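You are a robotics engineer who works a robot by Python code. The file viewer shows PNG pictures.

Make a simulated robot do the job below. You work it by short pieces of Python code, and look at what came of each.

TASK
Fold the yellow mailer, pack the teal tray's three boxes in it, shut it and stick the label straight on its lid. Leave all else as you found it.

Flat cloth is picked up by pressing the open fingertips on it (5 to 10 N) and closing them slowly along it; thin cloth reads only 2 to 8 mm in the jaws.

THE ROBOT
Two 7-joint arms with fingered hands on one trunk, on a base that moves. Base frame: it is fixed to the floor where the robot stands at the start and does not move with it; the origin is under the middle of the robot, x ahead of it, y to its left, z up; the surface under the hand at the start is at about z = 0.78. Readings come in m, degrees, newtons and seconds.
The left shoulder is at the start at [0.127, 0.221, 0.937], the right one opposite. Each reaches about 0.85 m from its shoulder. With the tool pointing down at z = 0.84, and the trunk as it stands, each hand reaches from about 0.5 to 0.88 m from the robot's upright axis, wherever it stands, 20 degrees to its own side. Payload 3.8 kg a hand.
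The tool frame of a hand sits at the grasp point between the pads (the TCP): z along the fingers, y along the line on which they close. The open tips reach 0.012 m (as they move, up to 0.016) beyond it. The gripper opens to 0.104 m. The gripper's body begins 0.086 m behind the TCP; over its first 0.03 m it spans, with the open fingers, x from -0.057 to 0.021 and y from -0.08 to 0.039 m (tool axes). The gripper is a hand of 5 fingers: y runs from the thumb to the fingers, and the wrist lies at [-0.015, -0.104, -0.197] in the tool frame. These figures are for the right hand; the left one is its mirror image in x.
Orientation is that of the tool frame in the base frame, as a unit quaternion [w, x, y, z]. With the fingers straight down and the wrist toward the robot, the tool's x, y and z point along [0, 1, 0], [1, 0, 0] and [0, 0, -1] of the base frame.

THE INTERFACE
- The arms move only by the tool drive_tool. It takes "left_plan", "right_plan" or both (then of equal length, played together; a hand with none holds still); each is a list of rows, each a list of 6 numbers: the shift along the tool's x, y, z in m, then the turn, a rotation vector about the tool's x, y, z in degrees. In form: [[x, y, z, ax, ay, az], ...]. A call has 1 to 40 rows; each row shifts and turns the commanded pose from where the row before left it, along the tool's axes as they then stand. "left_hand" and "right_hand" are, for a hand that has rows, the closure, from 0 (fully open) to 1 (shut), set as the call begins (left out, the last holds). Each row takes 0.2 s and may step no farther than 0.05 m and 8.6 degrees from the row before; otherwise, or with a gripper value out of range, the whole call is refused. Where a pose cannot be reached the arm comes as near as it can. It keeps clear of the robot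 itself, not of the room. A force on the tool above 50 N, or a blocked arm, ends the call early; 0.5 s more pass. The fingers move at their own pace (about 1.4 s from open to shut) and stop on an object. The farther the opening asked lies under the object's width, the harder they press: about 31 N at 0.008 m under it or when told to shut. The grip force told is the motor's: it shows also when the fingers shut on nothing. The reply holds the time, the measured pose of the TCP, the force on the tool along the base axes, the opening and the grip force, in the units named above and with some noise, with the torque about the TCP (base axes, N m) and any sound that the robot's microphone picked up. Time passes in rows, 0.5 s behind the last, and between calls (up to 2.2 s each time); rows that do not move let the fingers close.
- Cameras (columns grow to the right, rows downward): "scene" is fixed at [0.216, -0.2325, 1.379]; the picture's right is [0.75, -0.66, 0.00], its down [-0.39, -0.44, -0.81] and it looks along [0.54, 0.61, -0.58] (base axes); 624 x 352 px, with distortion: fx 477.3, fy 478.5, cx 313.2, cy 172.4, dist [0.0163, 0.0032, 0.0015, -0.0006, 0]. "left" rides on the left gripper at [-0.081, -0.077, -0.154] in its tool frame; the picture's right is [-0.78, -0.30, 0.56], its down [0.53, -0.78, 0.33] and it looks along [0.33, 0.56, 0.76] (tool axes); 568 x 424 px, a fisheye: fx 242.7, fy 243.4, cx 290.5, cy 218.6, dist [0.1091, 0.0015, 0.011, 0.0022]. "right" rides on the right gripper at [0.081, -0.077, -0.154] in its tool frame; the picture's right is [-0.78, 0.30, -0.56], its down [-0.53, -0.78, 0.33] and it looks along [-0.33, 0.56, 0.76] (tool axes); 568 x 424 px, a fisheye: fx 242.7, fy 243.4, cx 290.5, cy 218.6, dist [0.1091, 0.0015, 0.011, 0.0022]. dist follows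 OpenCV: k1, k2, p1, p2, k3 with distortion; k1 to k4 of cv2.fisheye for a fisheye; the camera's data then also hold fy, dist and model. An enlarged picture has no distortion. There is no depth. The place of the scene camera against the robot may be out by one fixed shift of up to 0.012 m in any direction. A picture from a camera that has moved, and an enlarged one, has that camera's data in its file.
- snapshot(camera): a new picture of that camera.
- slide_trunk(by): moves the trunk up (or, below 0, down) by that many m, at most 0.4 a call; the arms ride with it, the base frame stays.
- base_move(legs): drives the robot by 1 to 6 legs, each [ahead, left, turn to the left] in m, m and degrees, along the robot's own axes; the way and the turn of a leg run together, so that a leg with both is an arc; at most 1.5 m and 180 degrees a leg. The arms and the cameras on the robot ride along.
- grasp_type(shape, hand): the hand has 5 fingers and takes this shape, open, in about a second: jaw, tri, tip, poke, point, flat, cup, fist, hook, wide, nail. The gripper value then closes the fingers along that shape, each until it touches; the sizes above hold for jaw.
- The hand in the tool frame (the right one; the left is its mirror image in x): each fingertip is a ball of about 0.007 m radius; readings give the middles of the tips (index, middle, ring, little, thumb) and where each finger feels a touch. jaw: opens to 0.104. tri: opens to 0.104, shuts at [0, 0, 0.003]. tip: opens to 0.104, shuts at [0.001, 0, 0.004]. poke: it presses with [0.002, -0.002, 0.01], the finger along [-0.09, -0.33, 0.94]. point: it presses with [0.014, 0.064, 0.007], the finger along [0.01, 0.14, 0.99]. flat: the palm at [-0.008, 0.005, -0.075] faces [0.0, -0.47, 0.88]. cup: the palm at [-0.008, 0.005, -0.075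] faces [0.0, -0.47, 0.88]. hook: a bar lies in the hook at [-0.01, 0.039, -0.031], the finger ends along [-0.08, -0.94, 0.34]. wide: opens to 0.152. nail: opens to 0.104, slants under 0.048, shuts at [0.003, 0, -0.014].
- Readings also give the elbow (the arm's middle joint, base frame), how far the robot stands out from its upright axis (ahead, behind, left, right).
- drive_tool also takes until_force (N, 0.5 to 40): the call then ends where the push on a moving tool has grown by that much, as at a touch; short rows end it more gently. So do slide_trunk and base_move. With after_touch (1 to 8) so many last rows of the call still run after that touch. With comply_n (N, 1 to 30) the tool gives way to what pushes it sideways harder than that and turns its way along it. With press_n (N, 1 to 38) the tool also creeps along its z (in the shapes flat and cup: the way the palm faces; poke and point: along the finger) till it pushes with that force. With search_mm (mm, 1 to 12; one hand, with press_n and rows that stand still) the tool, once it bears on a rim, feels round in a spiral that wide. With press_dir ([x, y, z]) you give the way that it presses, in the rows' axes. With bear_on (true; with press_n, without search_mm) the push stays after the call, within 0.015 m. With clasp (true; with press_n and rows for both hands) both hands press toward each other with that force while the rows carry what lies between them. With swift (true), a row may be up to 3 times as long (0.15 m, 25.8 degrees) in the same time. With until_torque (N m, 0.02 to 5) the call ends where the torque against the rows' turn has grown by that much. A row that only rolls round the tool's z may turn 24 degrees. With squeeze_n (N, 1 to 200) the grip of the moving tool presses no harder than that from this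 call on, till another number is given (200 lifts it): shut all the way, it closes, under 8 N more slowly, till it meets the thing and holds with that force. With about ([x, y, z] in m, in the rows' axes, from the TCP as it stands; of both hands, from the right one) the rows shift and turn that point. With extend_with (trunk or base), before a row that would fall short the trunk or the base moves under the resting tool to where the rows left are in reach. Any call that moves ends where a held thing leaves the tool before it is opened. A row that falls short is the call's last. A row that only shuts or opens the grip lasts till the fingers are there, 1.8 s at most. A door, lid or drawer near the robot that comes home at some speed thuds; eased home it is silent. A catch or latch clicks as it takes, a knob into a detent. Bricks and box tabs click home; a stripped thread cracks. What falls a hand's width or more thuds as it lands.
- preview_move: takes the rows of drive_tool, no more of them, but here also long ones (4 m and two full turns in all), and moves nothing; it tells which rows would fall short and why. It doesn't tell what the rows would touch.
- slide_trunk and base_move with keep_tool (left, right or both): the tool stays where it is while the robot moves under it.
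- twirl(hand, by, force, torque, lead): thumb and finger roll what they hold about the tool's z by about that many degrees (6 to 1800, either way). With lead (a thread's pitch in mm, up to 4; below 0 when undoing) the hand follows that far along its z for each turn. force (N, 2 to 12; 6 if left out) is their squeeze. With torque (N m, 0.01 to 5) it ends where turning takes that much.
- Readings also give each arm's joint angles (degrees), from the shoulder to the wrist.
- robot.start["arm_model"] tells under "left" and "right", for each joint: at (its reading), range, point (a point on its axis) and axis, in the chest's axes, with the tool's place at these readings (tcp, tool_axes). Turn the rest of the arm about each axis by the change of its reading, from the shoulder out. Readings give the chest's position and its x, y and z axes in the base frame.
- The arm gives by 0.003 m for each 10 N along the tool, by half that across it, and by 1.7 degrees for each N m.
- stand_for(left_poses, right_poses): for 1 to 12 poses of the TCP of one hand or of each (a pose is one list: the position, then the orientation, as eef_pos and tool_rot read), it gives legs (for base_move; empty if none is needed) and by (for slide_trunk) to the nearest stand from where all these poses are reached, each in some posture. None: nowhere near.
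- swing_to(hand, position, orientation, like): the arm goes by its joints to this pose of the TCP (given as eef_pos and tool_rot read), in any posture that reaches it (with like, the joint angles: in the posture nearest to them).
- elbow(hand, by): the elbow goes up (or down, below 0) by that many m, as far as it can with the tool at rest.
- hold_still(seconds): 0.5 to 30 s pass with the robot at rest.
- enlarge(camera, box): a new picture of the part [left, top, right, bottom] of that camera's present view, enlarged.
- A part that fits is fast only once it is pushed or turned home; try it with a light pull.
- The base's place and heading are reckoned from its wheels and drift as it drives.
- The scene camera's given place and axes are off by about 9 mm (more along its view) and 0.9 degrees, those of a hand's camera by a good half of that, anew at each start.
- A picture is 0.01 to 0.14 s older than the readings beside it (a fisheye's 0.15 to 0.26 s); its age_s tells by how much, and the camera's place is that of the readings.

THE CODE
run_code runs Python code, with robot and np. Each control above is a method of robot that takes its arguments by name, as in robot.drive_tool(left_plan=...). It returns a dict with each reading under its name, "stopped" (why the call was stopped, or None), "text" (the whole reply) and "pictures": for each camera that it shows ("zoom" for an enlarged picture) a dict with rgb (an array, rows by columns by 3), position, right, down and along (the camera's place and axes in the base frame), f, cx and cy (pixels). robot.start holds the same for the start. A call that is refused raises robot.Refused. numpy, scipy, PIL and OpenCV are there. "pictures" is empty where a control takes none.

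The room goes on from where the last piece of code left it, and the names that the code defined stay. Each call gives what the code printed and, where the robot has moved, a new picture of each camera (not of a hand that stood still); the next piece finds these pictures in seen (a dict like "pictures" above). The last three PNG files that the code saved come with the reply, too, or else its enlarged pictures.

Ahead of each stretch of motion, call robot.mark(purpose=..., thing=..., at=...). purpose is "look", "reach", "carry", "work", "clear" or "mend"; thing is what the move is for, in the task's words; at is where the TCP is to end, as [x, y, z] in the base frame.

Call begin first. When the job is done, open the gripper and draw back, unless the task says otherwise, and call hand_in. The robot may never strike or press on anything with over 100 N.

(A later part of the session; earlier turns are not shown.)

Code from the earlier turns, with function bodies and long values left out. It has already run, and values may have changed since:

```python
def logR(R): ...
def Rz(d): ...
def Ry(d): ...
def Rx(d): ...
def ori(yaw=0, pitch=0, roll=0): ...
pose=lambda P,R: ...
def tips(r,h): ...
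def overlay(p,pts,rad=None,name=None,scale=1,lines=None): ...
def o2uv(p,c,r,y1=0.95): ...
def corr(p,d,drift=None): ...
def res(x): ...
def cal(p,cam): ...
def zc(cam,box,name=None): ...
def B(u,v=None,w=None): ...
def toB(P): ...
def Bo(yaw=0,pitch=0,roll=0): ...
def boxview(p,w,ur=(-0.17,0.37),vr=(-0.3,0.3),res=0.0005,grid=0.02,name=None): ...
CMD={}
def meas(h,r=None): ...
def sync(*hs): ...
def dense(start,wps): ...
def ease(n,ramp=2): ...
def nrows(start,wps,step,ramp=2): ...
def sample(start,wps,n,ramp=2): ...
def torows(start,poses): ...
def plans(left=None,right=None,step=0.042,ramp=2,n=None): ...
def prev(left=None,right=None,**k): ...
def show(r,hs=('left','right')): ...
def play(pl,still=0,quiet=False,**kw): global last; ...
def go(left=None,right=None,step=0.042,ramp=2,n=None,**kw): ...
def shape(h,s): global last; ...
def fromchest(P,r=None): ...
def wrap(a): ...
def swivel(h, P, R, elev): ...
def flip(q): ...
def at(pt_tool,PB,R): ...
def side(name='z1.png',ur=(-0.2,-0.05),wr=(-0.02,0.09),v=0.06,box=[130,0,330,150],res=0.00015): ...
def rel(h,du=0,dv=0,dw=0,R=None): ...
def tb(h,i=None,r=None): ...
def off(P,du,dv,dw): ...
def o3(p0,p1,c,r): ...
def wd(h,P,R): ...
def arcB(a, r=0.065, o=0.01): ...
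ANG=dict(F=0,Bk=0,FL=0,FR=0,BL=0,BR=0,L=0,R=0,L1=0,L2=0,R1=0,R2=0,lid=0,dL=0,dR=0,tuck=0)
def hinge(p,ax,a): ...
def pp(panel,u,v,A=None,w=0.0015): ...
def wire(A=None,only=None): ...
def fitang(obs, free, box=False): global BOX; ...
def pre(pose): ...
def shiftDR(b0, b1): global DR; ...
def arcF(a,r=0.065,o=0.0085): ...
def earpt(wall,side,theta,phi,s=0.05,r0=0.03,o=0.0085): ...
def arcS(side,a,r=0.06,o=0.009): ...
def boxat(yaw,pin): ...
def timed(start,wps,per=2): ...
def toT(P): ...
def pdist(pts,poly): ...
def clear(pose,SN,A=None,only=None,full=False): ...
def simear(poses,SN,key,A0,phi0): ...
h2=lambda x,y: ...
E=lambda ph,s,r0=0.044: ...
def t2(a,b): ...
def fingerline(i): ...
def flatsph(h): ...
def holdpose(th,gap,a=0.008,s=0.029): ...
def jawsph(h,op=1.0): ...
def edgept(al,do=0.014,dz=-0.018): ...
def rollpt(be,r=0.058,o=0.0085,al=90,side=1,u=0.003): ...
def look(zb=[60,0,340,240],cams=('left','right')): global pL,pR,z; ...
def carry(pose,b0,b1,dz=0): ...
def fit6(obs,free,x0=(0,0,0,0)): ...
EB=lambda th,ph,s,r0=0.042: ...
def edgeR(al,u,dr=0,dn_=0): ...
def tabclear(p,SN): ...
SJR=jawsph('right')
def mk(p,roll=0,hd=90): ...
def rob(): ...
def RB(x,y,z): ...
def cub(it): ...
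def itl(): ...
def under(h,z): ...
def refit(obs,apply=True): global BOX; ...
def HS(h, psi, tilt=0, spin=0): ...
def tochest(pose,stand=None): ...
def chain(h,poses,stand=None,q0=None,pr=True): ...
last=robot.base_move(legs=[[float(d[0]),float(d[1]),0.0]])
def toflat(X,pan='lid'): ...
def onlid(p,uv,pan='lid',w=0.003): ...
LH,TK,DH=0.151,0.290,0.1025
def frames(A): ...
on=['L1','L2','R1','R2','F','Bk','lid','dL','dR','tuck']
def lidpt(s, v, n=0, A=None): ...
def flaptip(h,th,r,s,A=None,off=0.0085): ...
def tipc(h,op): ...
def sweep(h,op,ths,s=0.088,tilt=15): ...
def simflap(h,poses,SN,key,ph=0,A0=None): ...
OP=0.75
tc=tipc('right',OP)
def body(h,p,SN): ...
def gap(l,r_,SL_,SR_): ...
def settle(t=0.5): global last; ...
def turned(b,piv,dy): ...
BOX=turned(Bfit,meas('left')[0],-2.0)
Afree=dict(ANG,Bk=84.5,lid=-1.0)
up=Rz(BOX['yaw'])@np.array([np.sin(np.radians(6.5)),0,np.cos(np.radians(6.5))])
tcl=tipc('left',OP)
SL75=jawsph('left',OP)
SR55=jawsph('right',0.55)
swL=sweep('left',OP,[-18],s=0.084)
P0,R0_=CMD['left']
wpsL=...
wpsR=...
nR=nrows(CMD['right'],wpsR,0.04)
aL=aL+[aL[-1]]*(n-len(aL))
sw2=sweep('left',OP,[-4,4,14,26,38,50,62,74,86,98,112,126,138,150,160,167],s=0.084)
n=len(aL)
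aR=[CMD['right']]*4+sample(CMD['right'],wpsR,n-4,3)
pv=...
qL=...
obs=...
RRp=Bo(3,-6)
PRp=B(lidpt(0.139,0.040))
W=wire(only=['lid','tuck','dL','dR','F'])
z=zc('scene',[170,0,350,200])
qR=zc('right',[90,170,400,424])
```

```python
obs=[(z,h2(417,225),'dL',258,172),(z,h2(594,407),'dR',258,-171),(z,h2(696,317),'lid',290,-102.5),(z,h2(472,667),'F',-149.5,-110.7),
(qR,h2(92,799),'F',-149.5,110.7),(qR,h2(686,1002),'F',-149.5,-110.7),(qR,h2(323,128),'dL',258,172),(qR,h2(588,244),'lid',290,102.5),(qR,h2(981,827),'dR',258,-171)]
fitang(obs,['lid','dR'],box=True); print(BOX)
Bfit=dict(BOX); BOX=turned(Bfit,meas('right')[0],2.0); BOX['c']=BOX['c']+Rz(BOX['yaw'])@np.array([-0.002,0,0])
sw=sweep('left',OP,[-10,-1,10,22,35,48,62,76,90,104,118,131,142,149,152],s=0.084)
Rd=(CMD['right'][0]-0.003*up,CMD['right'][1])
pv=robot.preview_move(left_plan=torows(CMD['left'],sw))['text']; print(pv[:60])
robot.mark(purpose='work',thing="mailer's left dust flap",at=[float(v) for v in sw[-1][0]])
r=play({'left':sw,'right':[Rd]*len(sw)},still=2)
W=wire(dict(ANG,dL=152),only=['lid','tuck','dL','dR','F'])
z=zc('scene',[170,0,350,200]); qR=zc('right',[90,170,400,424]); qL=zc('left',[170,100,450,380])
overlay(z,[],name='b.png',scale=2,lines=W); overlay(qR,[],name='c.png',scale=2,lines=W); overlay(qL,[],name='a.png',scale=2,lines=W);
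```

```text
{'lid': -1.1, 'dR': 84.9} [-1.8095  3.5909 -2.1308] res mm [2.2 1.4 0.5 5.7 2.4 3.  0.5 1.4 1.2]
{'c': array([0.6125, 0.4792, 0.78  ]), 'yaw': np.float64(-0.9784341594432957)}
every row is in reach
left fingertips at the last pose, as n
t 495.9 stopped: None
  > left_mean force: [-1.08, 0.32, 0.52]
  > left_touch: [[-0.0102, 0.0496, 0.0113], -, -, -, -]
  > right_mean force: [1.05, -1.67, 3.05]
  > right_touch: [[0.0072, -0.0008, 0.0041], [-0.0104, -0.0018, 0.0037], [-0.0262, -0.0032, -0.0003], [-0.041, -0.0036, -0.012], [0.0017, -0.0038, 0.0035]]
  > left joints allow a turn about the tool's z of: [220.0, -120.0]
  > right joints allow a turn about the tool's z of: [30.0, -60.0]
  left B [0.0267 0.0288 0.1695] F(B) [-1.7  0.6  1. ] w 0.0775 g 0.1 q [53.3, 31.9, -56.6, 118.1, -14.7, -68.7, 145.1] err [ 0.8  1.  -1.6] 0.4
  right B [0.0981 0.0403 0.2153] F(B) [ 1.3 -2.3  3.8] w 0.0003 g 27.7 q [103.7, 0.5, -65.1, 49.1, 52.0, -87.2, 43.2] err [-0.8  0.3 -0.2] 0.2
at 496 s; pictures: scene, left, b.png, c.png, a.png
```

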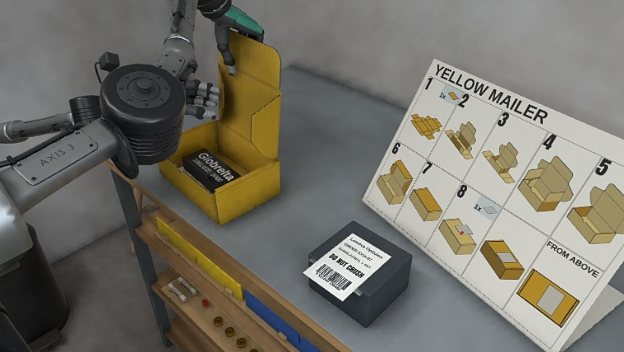

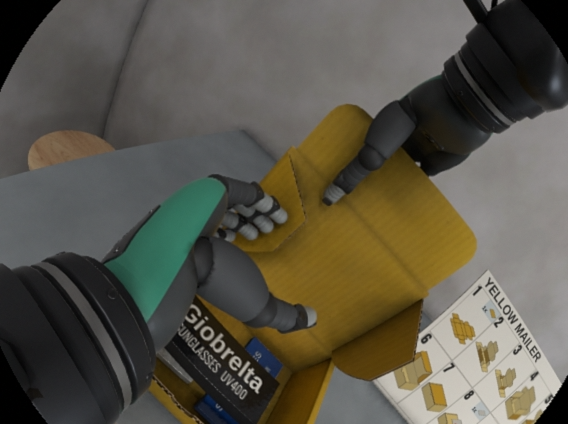

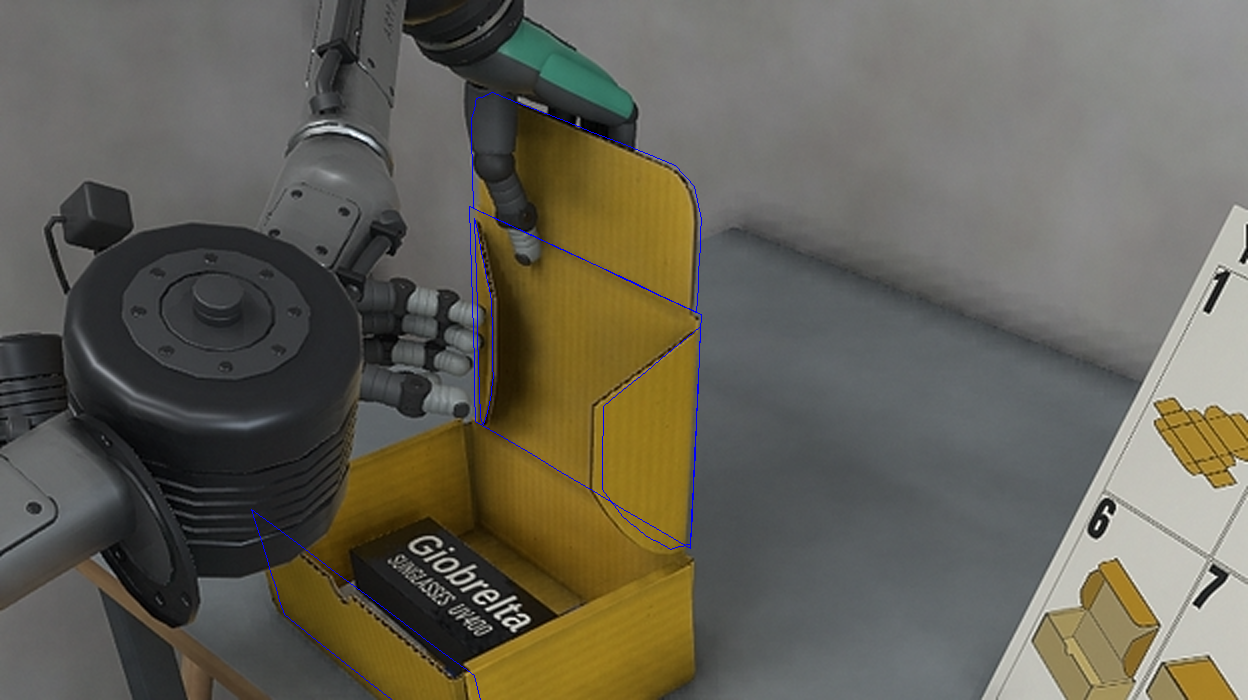

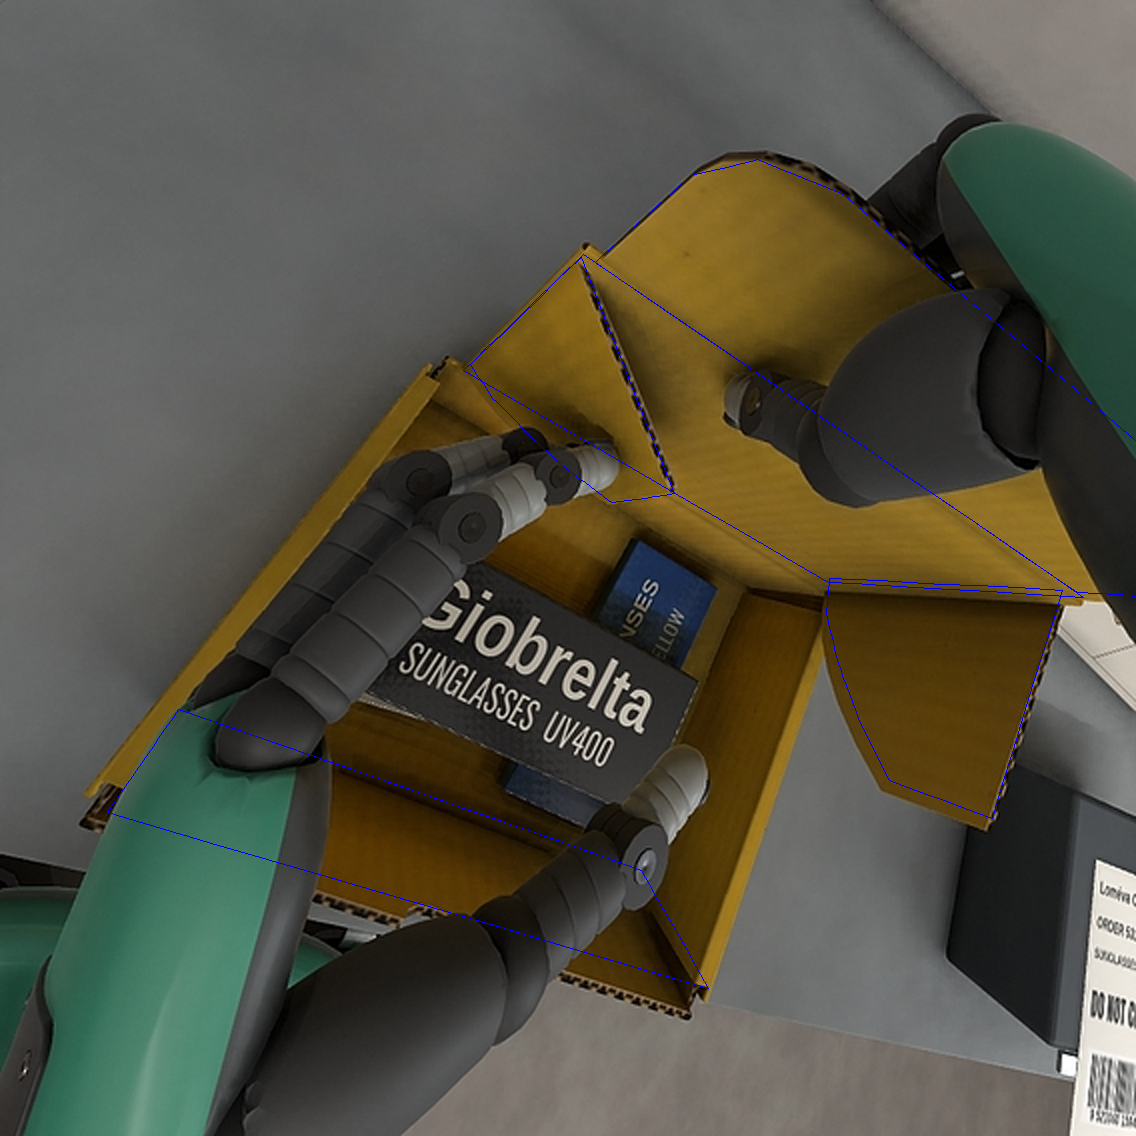

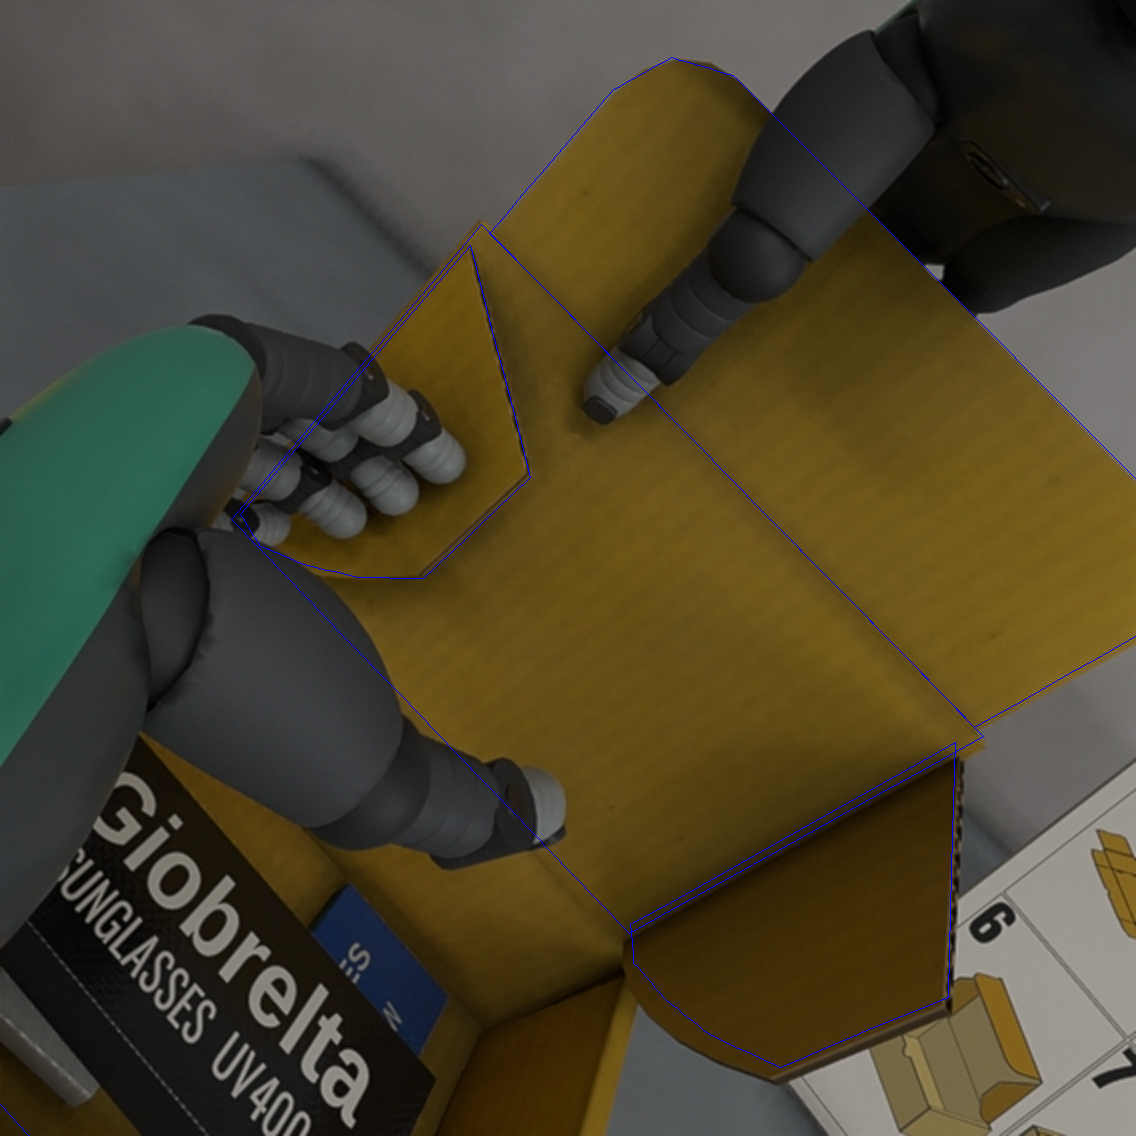

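```python
sw=sweep('left',OP,[160,165,169,169,163,151,136,121,107],s=0.084)
sw+=[at(tcl,flaptip('left',th,r_,0.084),HS('left',psi,15)) for th,r_,psi in [(94,0.060,46),(84,0.068,45),(80,0.080,44),(84,0.088,43)]]
r=play({'left':sw},still=0); settle(); show(last)
W=wire(dict(ANG,dL=87),only=['lid','tuck','dL','dR','F'])
z=zc('scene',[170,0,350,200]); qR=zc('right',[90,170,400,424]); qL=zc('left',[170,100,500,420])
overlay(z,[],name='b.png',scale=2,lines=W); overlay(qR,[],name='c.png',scale=2,lines=W); overlay(qL,[],name='a.png',scale=2,lines=W);
```

```text
t 499.0 stopped: None
  > right_touch: [[0.0073, -0.0008, 0.0041], [-0.01, -0.0014, 0.0031], [-0.0268, -0.0031, -0.0003], -, [0.0005, -0.0042, 0.0031]]
  > left joints allow a turn about the tool's z of: [80.0, -100.0]
  left B [-0.0312  0.0884  0.1747] F(B) [ 0.1  0.2 -0.5] w 0.0776 g 0.0 q [45.2, 51.0, -50.6, 133.5, -9.3, -62.8, 147.7] err [-0.4 -0.1 -2.7] 0.4
t 499.5 stopped: None
  > left_mean force: [0.15, 0.12, -0.27]
  > right_mean force: [-0.21, -1.38, 3.16]
  > right_touch: [[0.007, -0.0017, 0.0039], [-0.0104, -0.0022, 0.0035], [-0.0266, -0.0033, -0.0004], -, [0.0013, -0.0044, 0.0028]]
  left B [-0.0313  0.0885  0.1749] F(B) [ 0.8 -0.2  0.4] w 0.0776 g 0.0 q [45.2, 51.1, -50.5, 133.6, -9.2, -62.8, 147.7] err [-0.5  0.  -2.5] 0.4
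  right B [0.098  0.0406 0.2153] F(B) [ 0.3 -1.4  3.4] w 0.0003 g 27.4 q [103.5, 0.5, -65.1, 49.1, 52.0, -87.1, 43.3] err [-1.   0.6 -0.2] 0.2
at 499 s; pictures: scene, left, b.png, c.png, a.png
```

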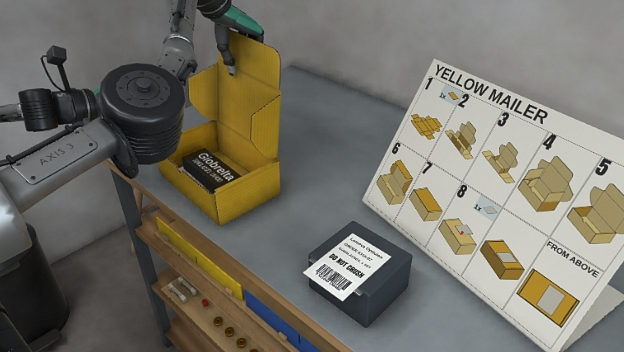

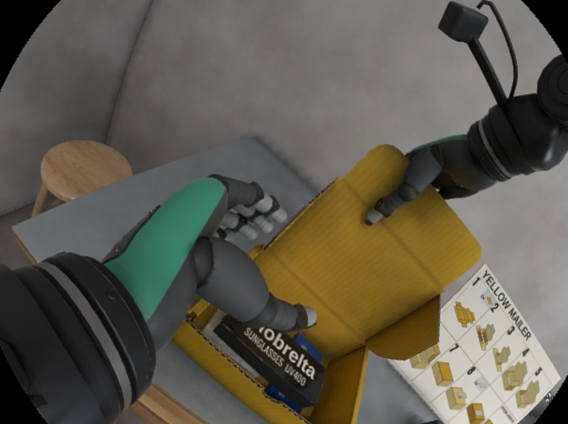

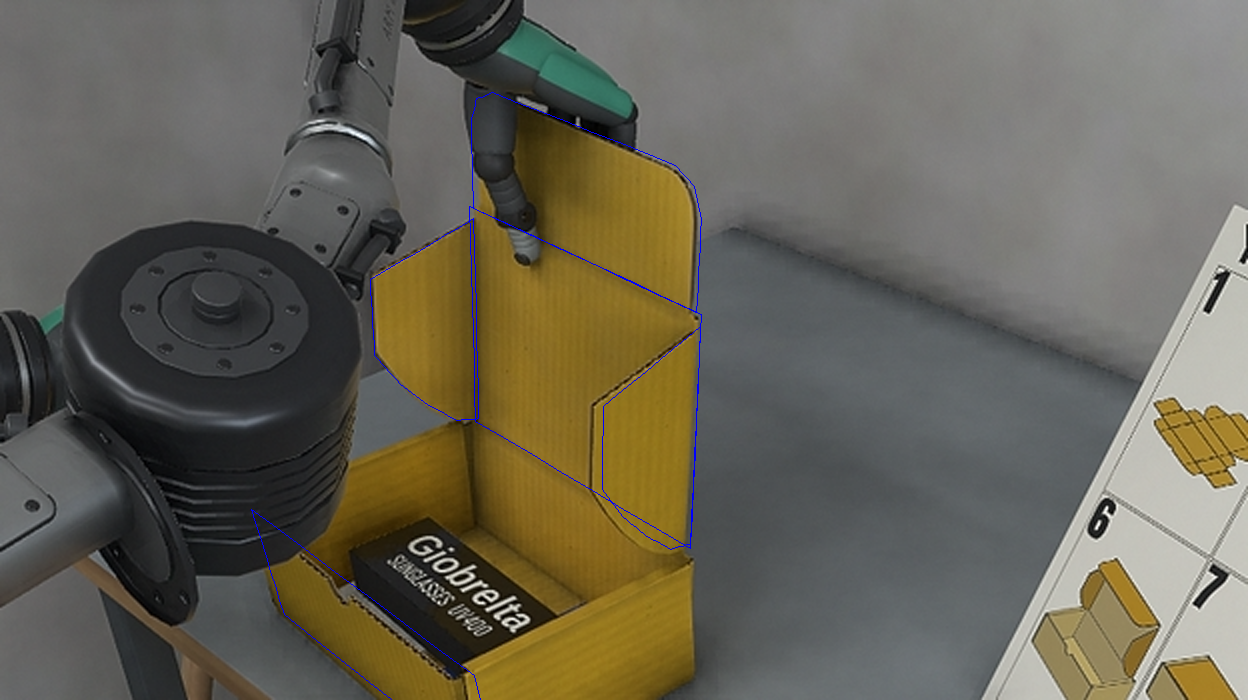

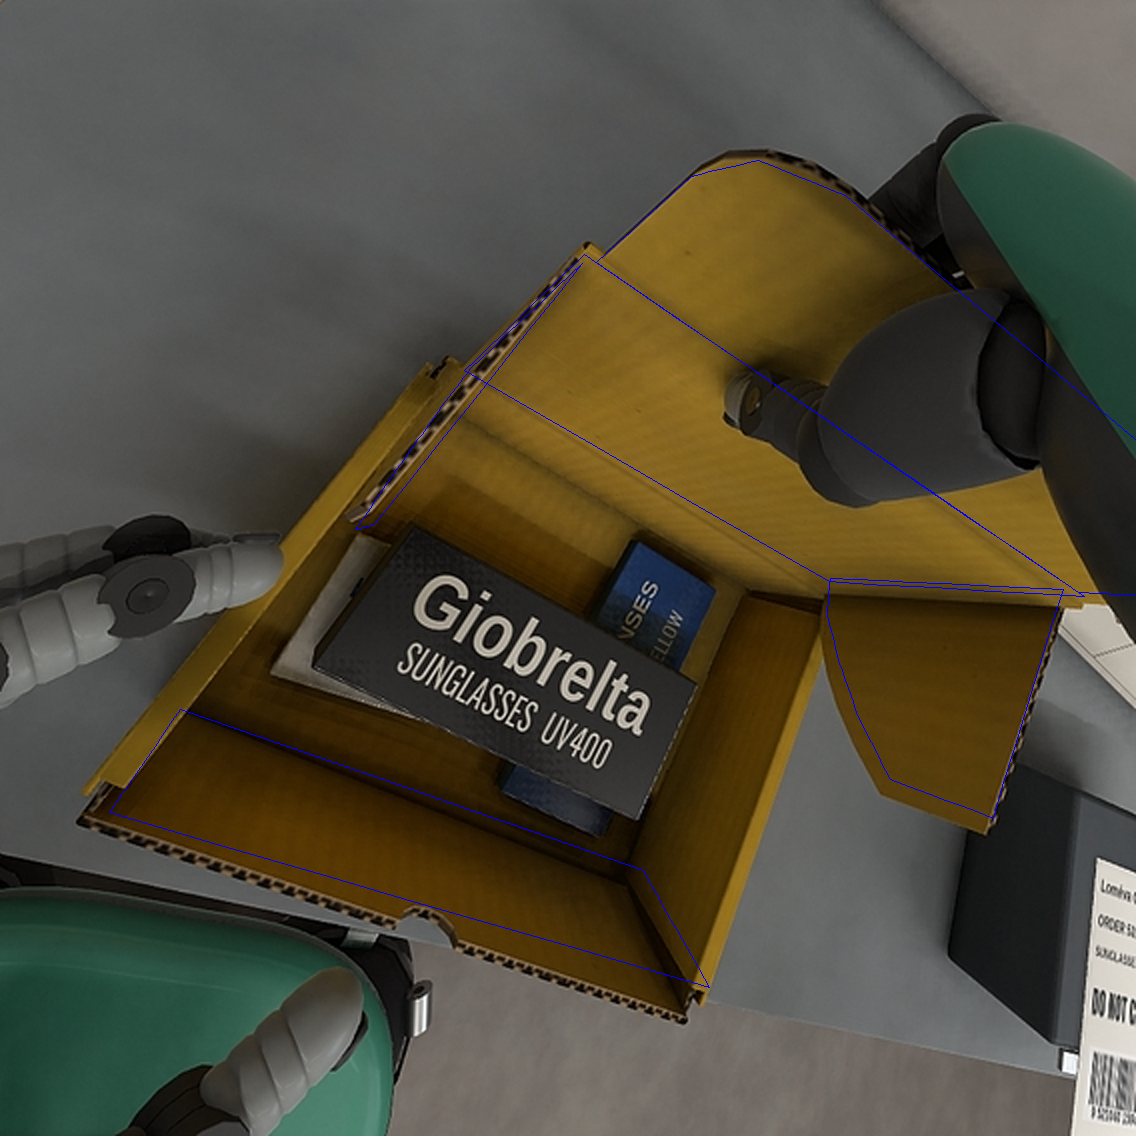

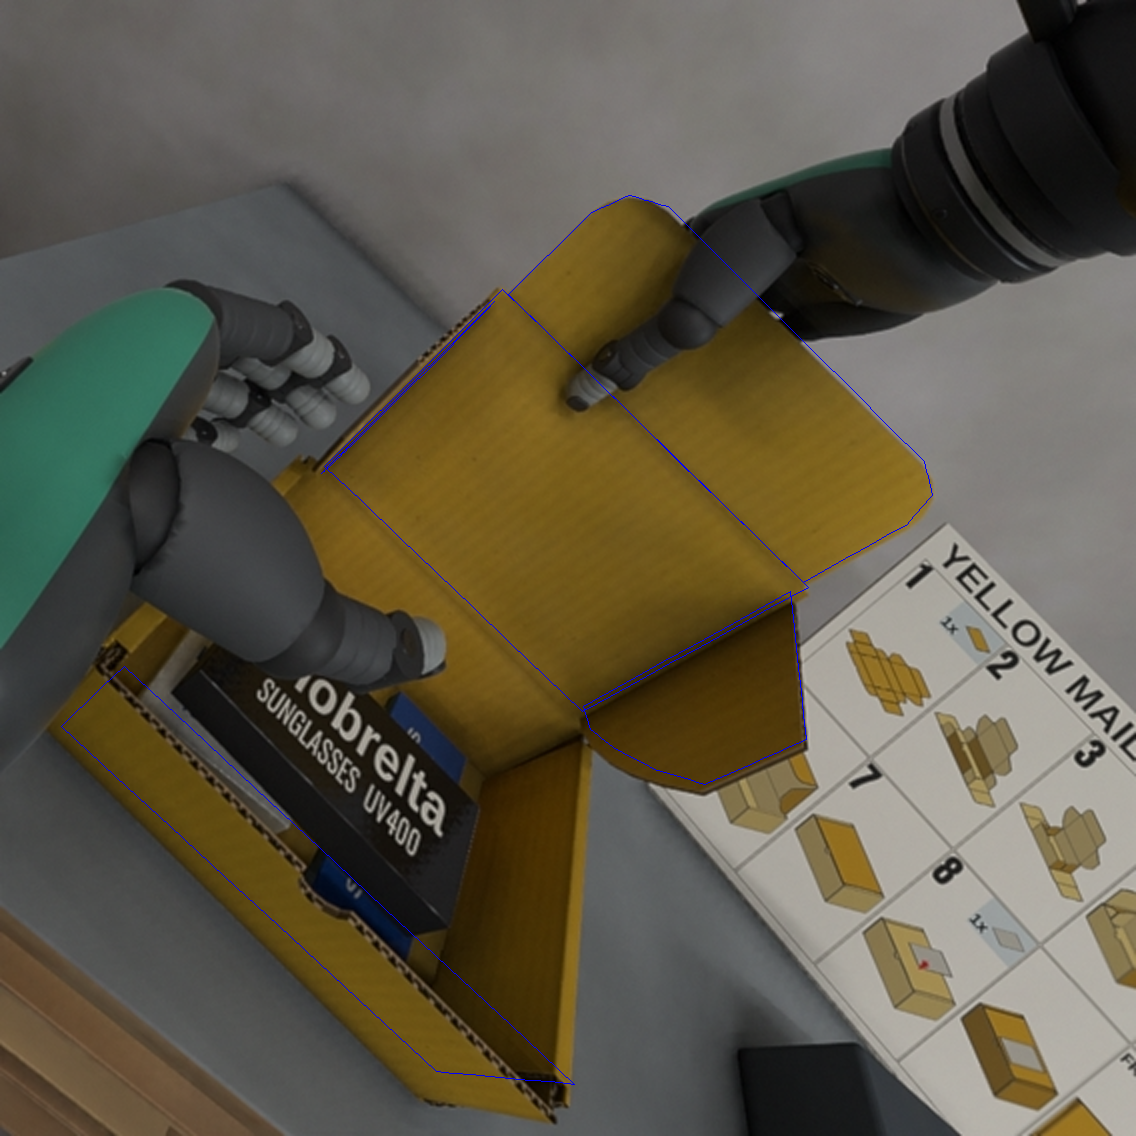

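```python
ob=[(qR,h2(80,822),'FtL'),(qR,h2(686,1018),'FtR'),(qR,h2(117,789),'rollL'),(qR,h2(692,990),'rollR'),(qR,h2(398,925),'nL'),(qR,h2(457,946),'nR'),(qR,h2(748,590),'floorBR'),
(qL,h2(555,1120),'FtR'),(qL,h2(99,665),'FtL'),(qL,h2(487,776),'floorBR'),(qL,h2(425,1101),'botFR'),(z,h2(694,680),'botBR')]
refit(ob); print(BOX)
obs=[(z,h2(371,276),'dL',258,172),(z,h2(594,406),'dR',258,-171),(z,h2(699,317),'lid',290,-102.5),
(qR,h2(366,513),'dL',258,172),(qR,h2(587,244),'lid',290,102.5),(qR,h2(989,832),'dR',258,-171),(qL,h2(499,291),'lid',290,102.5),(qL,h2(806,749),'dR',258,-171),(qL,h2(807,595),'lid',290,-102.5)]
ANG['dL']=86; ANG['F']=85; fitang(obs,['Bk','lid','dR','dL'])
def tuckpt(tau,r,v=0,A=None,off=0.0085):
    A=dict(A or ANG); A['tuck']=tau; return pp('tuck',TK+r,v,A,w=0.0015-off)
TR1=np.array([-0.0025,0.059,0.0037])
def Rtuck(tau,vv,pitch,A=None):
    return at(TR1,tuckpt(tau,np.interp(tau,[0,105],[0.057,0.047]),vv,A),Bo(0,pitch))
res=[]
for cl in (0.4,0.7,1.0):
  SN=jawsph('left',1-cl); ti=np.array([-0.006,0.007+0.052*(1-cl),0.0037])
  for psi in (15,25,35,45):
    for tilt in (5,12,20):
      for spin in (0,20,40,60):
        for vv in (-0.02,0.0,0.02):
            Rl=HS('left',psi,tilt,spin); p=at(ti,lidpt(0.126,vv,-0.0085),Rl)
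            c=clear(p,SN,dict(ANG,tuck=65),full=True)
            a,ra=body('left',p,SN); W_=toB(a[-3:]); fw=min(np.hypot(w_[0]+0.078,w_[2]-0.079)-r_ for w_,r_ in zip(W_,ra[-3:]))
            g=gap(p,Rtuck(65,vv,0),SN,SJR)
            res.append((min(c['dL'][0],c['dR'][0],c['F'][0],c['L1'][0],fw*1000,g*1000-10,c['tuck'][0]*3),cl,psi,tilt,spin,vv,c['dL'][0],c['dR'][0],c['tuck'][:2],c['lid'][:2],round(fw*1000),g))
res.sort(key=lambda x:-x[0])
for x in res[:14]: print(x)
```

```text
shift [-3.7045  2.9394 -1.8743] res [0.8 0.8 0.6 1.  0.9 0.2 1.4 2.  1.7 1.2 1.6 1.1]
{'c': array([0.6083, 0.4787, 0.78  ]), 'yaw': np.float64(-0.8526969515104992)}
{'Bk': 83.8, 'lid': -1.0, 'dR': 84.0, 'dL': 86.7} [] res mm [0.5 0.7 2.3 0.8 1.1 0.2 2.3 1.4 1.4]
(19.0, 0.4, 15, 5, 0, 0.0, 69.3, 21.8, (7.2, 'I0.0'), (-1.0, 'M0.0'), 80, 0.029)
(19.0, 0.4, 15, 5, 0, 0.02, 49.3, 41.6, (7.2, 'I0.0'), (-1.0, 'M0.0'), 80, 0.029)
(17.0, 0.4, 25, 5, 20, 0.0, 43.2, 34.6, (7.2, 'I0.0'), (-3.5, 'M0.0'), 48, 0.027)
(17.0, 0.4, 25, 5, 20, 0.02, 23.2, 54.5, (7.2, 'I0.0'), (-3.5, 'M0.0'), 48, 0.027)
(16.0, 0.4, 15, 5, 20, 0.0, 53.5, 28.5, (7.2, 'I0.0'), (-2.5, 'M0.0'), 46, 0.026)
(16.0, 0.4, 15, 5, 20, 0.02, 33.5, 48.4, (7.2, 'I0.0'), (-2.5, 'M0.0'), 46, 0.026)
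(16.0, 0.4, 35, 5, 40, -0.02, 42.3, 35.1, (6.4, 'I1.0'), (-7.3, 'R0.3'), 17, 0.026)
(16.0, 0.4, 35, 5, 40, 0.0, 22.3, 55.0, (6.4, 'I1.0'), (-7.3, 'R0.3'), 17, 0.026)
(16.0, 0.7, 15, 5, 20, -0.02, 67.5, 35.8, (7.2, 'I0.0'), (-2.5, 'M0.0'), 48, 0.026)
(16.0, 0.7, 15, 5, 20, 0.0, 47.5, 55.7, (7.2, 'I0.0'), (-2.5, 'M0.0'), 48, 0.026)
(16.0, 0.7, 15, 5, 20, 0.02, 27.5, 75.6, (7.2, 'I0.0'), (-2.5, 'M0.0'), 48, 0.026)
(16.0, 1.0, 15, 5, 20, -0.02, 61.0, 56.1, (7.2, 'I0.0'), (-2.5, 'M0.0'), 50, 0.026)
(16.0, 1.0, 15, 5, 20, 0.0, 41.5, 76.0, (7.2, 'I0.0'), (-2.5, 'M0.0'), 50, 0.026)
(16.0, 1.0, 15, 5, 20, 0.02, 21.5, 95.9, (7.2, 'I0.0'), (-2.5, 'M0.0'), 50, 0.026)
at 499 s; pictures: none, as the robot has not moved
```

```python
sync('left','right')
ANG.update(Bk=84.3,lid=-1.2)
VV=0.012; CLs=0.45; SLs=jawsph('left',1-CLs); tiL=np.array([-0.006,0.0352,0.0037])
RLs=HS('left',20,13,0)
def Lsup(n): return at(tiL,lidpt(0.125,VV,-0.0085-n),RLs)
for tau in (0,30,50,62,70):
    print(tau,clear(Lsup(0),SLs,dict(ANG,tuck=tau),only=['tuck']),gap(Lsup(0),Rtuck(tau,VV,-6),SLs,SJR),clear(Rtuck(tau,VV,-6),SJR,dict(ANG,tuck=tau),only=['tuck','lid']))
print(clear(Lsup(0),SLs,full=True,only=['lid','dL','dR','F']))
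P0,R0_=CMD['right']
stR=Rtuck(-9,VV,-5)
wpsR=[((P0+stR[0])/2+np.array([0.004,0,0.004]),Bo(1,-5)),stR]
aR=[(P0+0.002*up,R0_)]*4; aR+=sample(aR[-1],wpsR,6,2)
wpsL=[at(tiL,(-0.015,0.06,0.185),HS('left',36,15)),at(tiL,(0.02,0.02,0.20),HS('left',24,13)),Lsup(0.03),Lsup(0.007)]
aL=[CMD['left']]*5+sample(CMD['left'],wpsL,10,2)
aR+=[aR[-1]]*(len(aL)-len(aR))
for i,(l,r_) in enumerate(zip(aL,aR)):
    SRi=jawsph('right',min(1,(i+0.5)/7))
    print(np.round(toB(l[0]),3),clear(l,SLs if i>2 else SL75,only=on)[:3],np.round(toB(r_[0]),3),clear(r_,SRi,only=on)[:3],gap(l,r_,SLs,SRi),wd('right',*r_),wd('left',*l))
print(robot.preview_move(left_plan=torows(CMD['left'],aL+[Lsup(0)]*5),right_plan=torows(CMD['right'],aR+[Rtuck(t,VV,-5) for t in (0,15,30,45,62)]))['text'][:300])
```

```text
0 ('tuck', 8.8, 'I0.0', [276, 13, 11]) 0.035 ('tuck', -0.0, 'I0.0', [348, 20, -7])
30 ('tuck', 8.3, 'I0.0', [282, 13, 16]) 0.032 ('tuck', -0.1, 'M0.0', [344, 4, -7])
50 ('tuck', 8.1, 'I0.0', [288, 13, 18]) 0.027 ('tuck', -0.2, 'M0.0', [342, 3, -7])
62 ('tuck', 8.0, 'I0.0', [291, 13, 18]) 0.022 ('tuck', -0.3, 'M0.0', [341, 3, -7])
70 ('tuck', 7.7, 'I0.0', [294, 13, 18]) 0.017 ('tuck', -0.3, 'M0.0', [340, 4, -7])
{'F': (92.4, 'P', [-253, -7, 36]), 'lid': (0.5, 'I0.0', [276, 13, 11]), 'dL': (48.7, 'L2.0', [235, 170, 61]), 'dR': (41.9, 'T0.0', [267, -132, 53])}
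[-0.03   0.085  0.175] ('dL', 13.0, 'I0.0') [0.101 0.041 0.217] ('lid', -2.4, 'T0.0') 0.106 0.59 0.302
[-0.03   0.085  0.175] ('dL', 13.0, 'I0.0') [0.101 0.041 0.217] ('lid', 5.0, 'T0.0') 0.101 0.59 0.302
[-0.03   0.085  0.175] ('dL', 13.0, 'I0.0') [0.101 0.041 0.217] ('tuck', 5.7, 'P') 0.096 0.59 0.302
[-0.03   0.085  0.175] ('dL', 18.1, 'I0.0') [0.101 0.041 0.217] ('tuck', 5.7, 'P') 0.092 0.59 0.302
[-0.03   0.085  0.175] ('dL', 18.1, 'I0.0') [0.099 0.039 0.223] ('tuck', 9.5, 'P') 0.09 0.588 0.302
[-0.033  0.077  0.175] ('dL', 21.4, 'I0.0') [0.094 0.035 0.235] ('tuck', 16.4, 'P') 0.089 0.584 0.3
[-0.038  0.063  0.177] ('dL', 30.0, 'M0.0') [0.085 0.028 0.251] ('tuck', 23.3, 'I2.5') 0.088 0.577 0.299
[-0.04   0.04   0.179] ('dL', 43.3, 'M1.0') [0.074 0.021 0.266] ('tuck', 20.8, 'L0.0') 0.086 0.569 0.304
[-0.036  0.021  0.183] ('dL', 52.6, 'M1.0') [0.066 0.017 0.276] ('tuck', 11.2, 'L0.0') 0.083 0.563 0.319
[-0.021  0.004  0.188] ('dL', 56.9, 'R1.0') [0.061 0.015 0.28 ] ('tuck', 7.2, 'L0.0') 0.076 0.56 0.344
[-0.003 -0.008  0.194] ('dL', 59.1, 'R1.6') [0.061 0.015 0.28 ] ('tuck', 7.2, 'L0.0') 0.067 0.56 0.373
[ 0.017 -0.016  0.2  ] ('lid', 51.2, 'I0.0') [0.061 0.015 0.28 ] ('tuck', 7.2, 'L0.0') 0.054 0.56 0.398
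[ 0.039 -0.019  0.204] ('lid', 30.7, 'I0.0') [0.061 0.015 0.28 ] ('tuck', 7.2, 'L0.0') 0.039 0.56 0.423
[ 0.055 -0.019  0.203] ('lid', 15.2, 'I0.0') [0.061 0.015 0.28 ] ('tuck', 7.2, 'L0.0') 0.033 0.56 0.436
[ 0.062 -0.019  0.202] ('lid', 7.5, 'I0.0') [0.061 0.015 0.28 ] ('tuck', 7.2, 'L0.0') 0.032 0.56 0.443
every row is in reach
left fingertips at the last pose, as now bent (base frame): [[0.699, 0.501, 0.987], [0.695, 0.502, 0.97], [0.688, 0.505, 0.954], [0.673, 0.511, 0.943], [0.664, 0.414, 0.981]]
right fingertips at the last pose, as now bent (base frame): [[0.612, 0.501, 1.039], [0.611, 0.484, 1.0
at 499 s; pictures: scene
```

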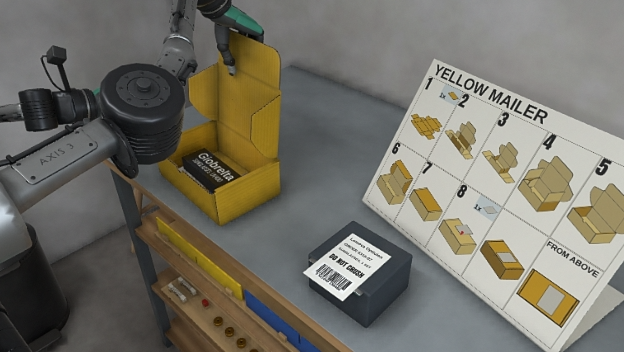

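```python
robot.mark(purpose='reach',thing="mailer's tuck flap",at=[float(v) for v in stR[0]])
r=play({'left':aL,'right':aR},left_hand=CLs,right_hand=0.0,squeeze_n=200)
settle(); print(last['left_fingertips'],last['right_fingertips']); print(tb('left',0),tb('right',0),tb('right',1))
W=wire(only=['lid','tuck','dL','dR','F'])
z=zc('scene',[170,0,350,200]); qR=zc('right',[60,130,420,424]); qL=zc('left',[130,50,500,420])
overlay(z,[],name='b.png',scale=2,lines=W); overlay(qR,[],name='c.png',scale=2,lines=W); overlay(qL,[],name='a.png',scale=2,lines=W);
```

```text
t 503.1 stopped: None
  > left joints allow a turn about the tool's z of: [230.0, -80.0]
  > right joints allow a turn about the tool's z of: [40.0, -80.0]
  left B [ 0.0647 -0.0191  0.2033] F(B) [-0.1 -0.3 -0.3] w 0.0569 g 0.1 q [60.2, 8.5, -59.1, 100.4, -28.8, -88.3, 147.0] err [2.4 0.3 1.8] 0.3
  right B [0.0615 0.0147 0.2796] F(B) [-0.7  0.4  0.7] w 0.0992 g 0.1 q [107.7, 7.3, -63.6, 63.3, 54.0, -98.4, 52.4] err [ 0.1  0.2 -0.3] 0.3
[[-0.0049, 0.0344, 0.0038], [0.0118, 0.0364, 0.004], [0.0272, 0.036, 0.0001], [0.042, 0.0356, -0.0104], [-0.0009, -0.0357, 0.0032]] [[0.0053, 0.0577, 0.0025], [-0.0111, 0.0589, 0.0046], [-0.0274, 0.0602, 0.0008], [-0.0425, 0.0544, -0.0176], [-0.0001, -0.0586, 0.0014]]
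[0.0808 0.0117 0.2069] [0.1188 0.0198 0.2721] [0.1198 0.0034 0.2699]
at 504 s; pictures: scene, right, left, b.png, c.png, a.png
```

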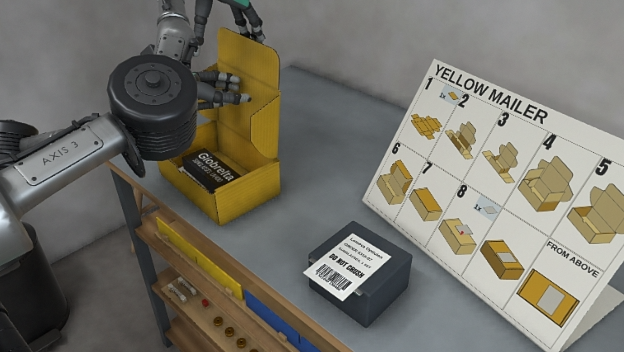

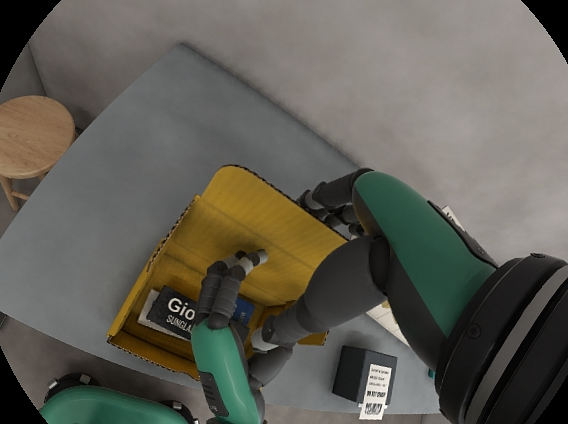

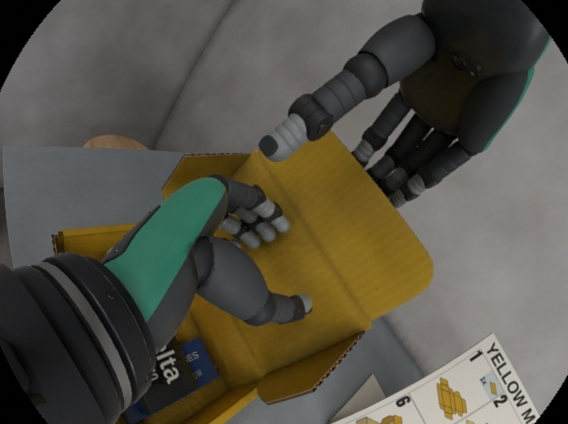

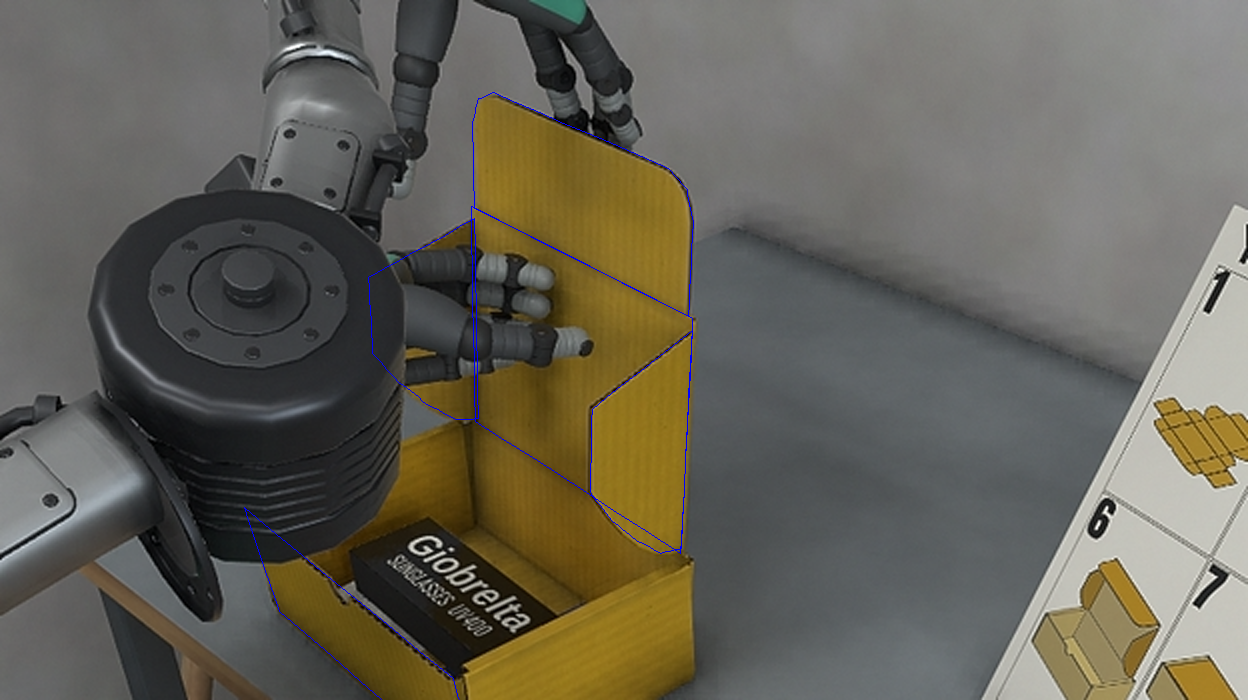

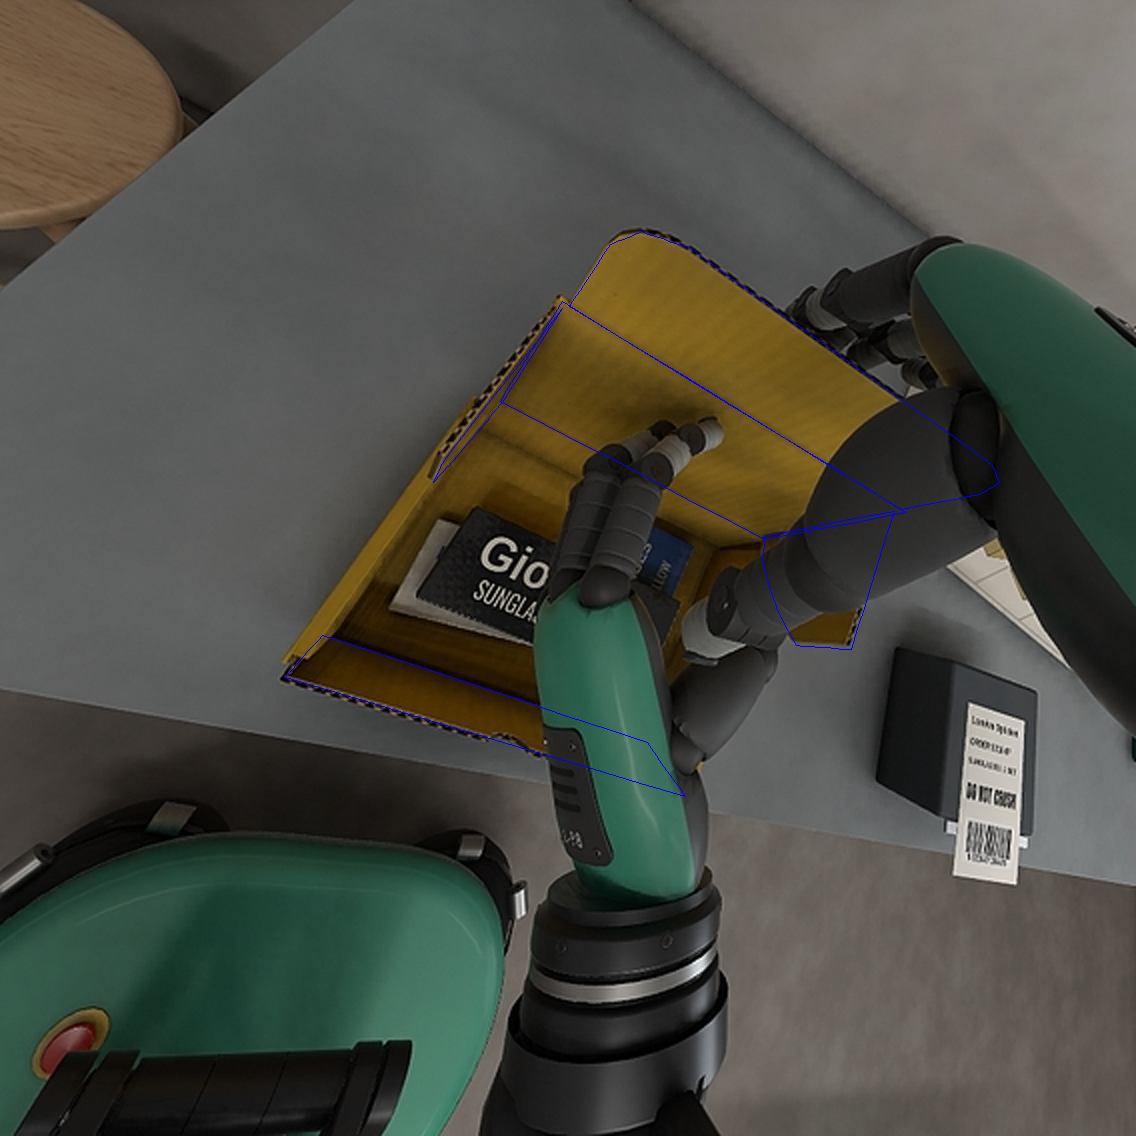

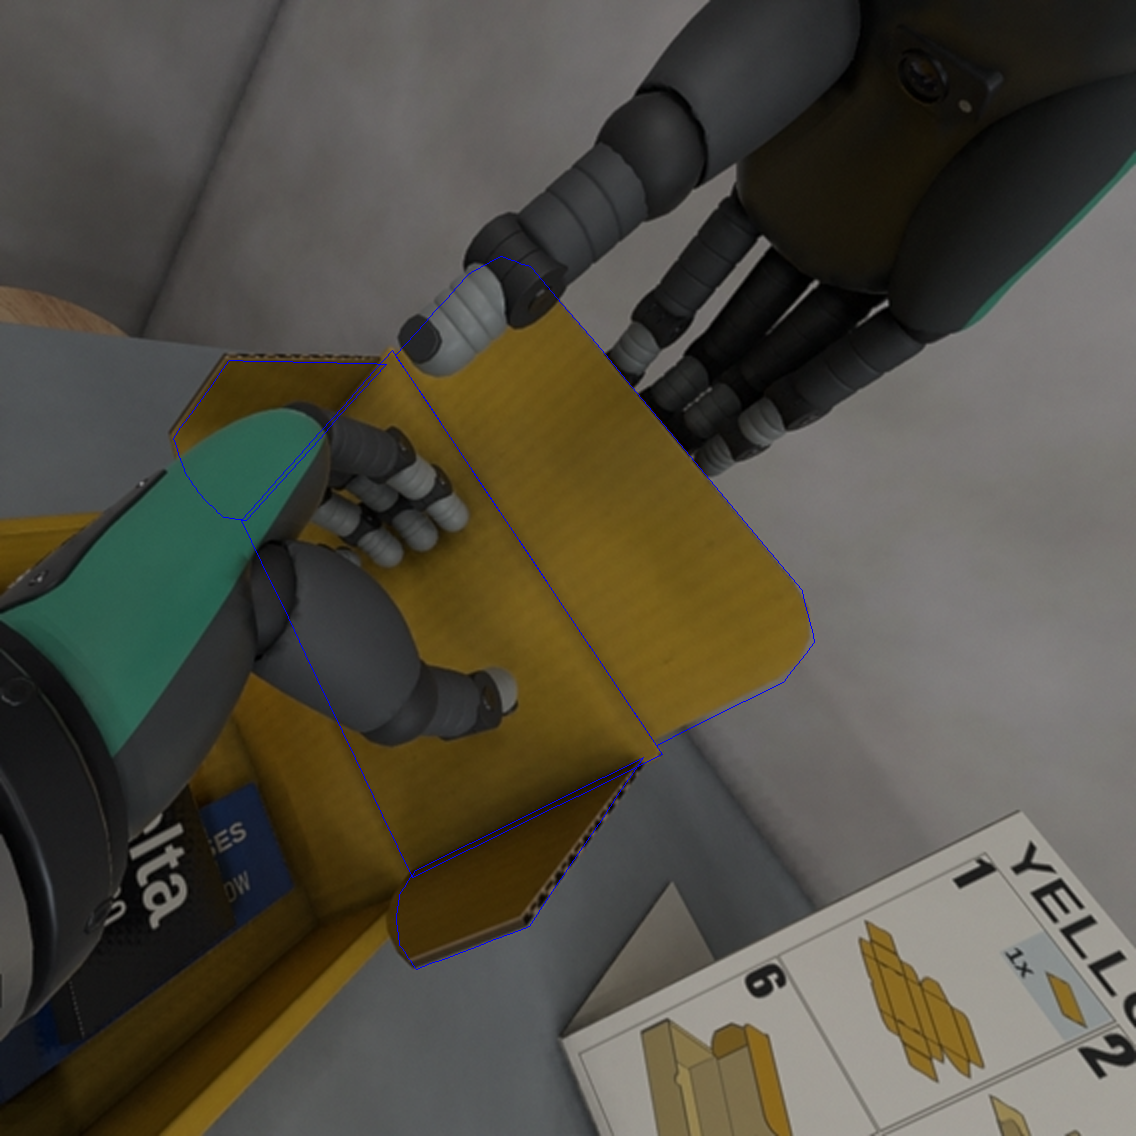

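```python
Lt=rel('left',0.0058,0,0)
aR=[Rtuck(t,VV,-5) for t in (-6,-2,4,12,21,30,38,42)]
robot.mark(purpose='work',thing="mailer's tuck flap",at=[float(v) for v in Rtuck(70,VV,-5)[0]])
r=play({'left':timed(CMD['left'],[Lt],2)+[Lt]*6,'right':aR},still=2)
W=wire(dict(ANG,tuck=42),only=['lid','tuck','dL','dR','F'])
z=zc('scene',[150,0,350,230]); qR=zc('right',[60,130,420,424]); qL=zc('left',[130,50,500,420])
overlay(z,[],name='b.png',scale=2,lines=W); overlay(qR,[],name='c.png',scale=2,lines=W); overlay(qL,[],name='a.png',scale=2,lines=W);
```

```text
t 506.0 stopped: None
  > left_mean force: [-5.31, 0.21, -1.54]
  > left_touch: [[-0.0104, 0.0371, 0.0122], -, -, -, -]
  > right_mean force: [4.58, 0.21, 2.14]
  > right_touch: [[0.0062, 0.0545, 0.0062], [-0.0118, 0.0556, 0.0057], -, -, -]
  > left joints allow a turn about the tool's z of: [230.0, -80.0]
  > right joints allow a turn about the tool's z of: [60.0, -110.0]
  left B [ 0.0673 -0.018   0.2002] F(B) [-5.9 -0.4 -2.4] w 0.0569 g 0.0 q [60.9, 8.4, -59.7, 99.3, -28.4, -88.4, 148.0] err [-0.8  1.4 -1.3] 0.8
  right B [0.0147 0.0153 0.2757] F(B) [4.7 0.1 1.2] w 0.1037 g 0.2 q [110.2, 13.9, -69.9, 77.9, 62.2, -100.1, 62.7] err [0.6 0.8 0. ] 0.3
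at 506 s; pictures: scene, right, left, b.png, c.png, a.png
```

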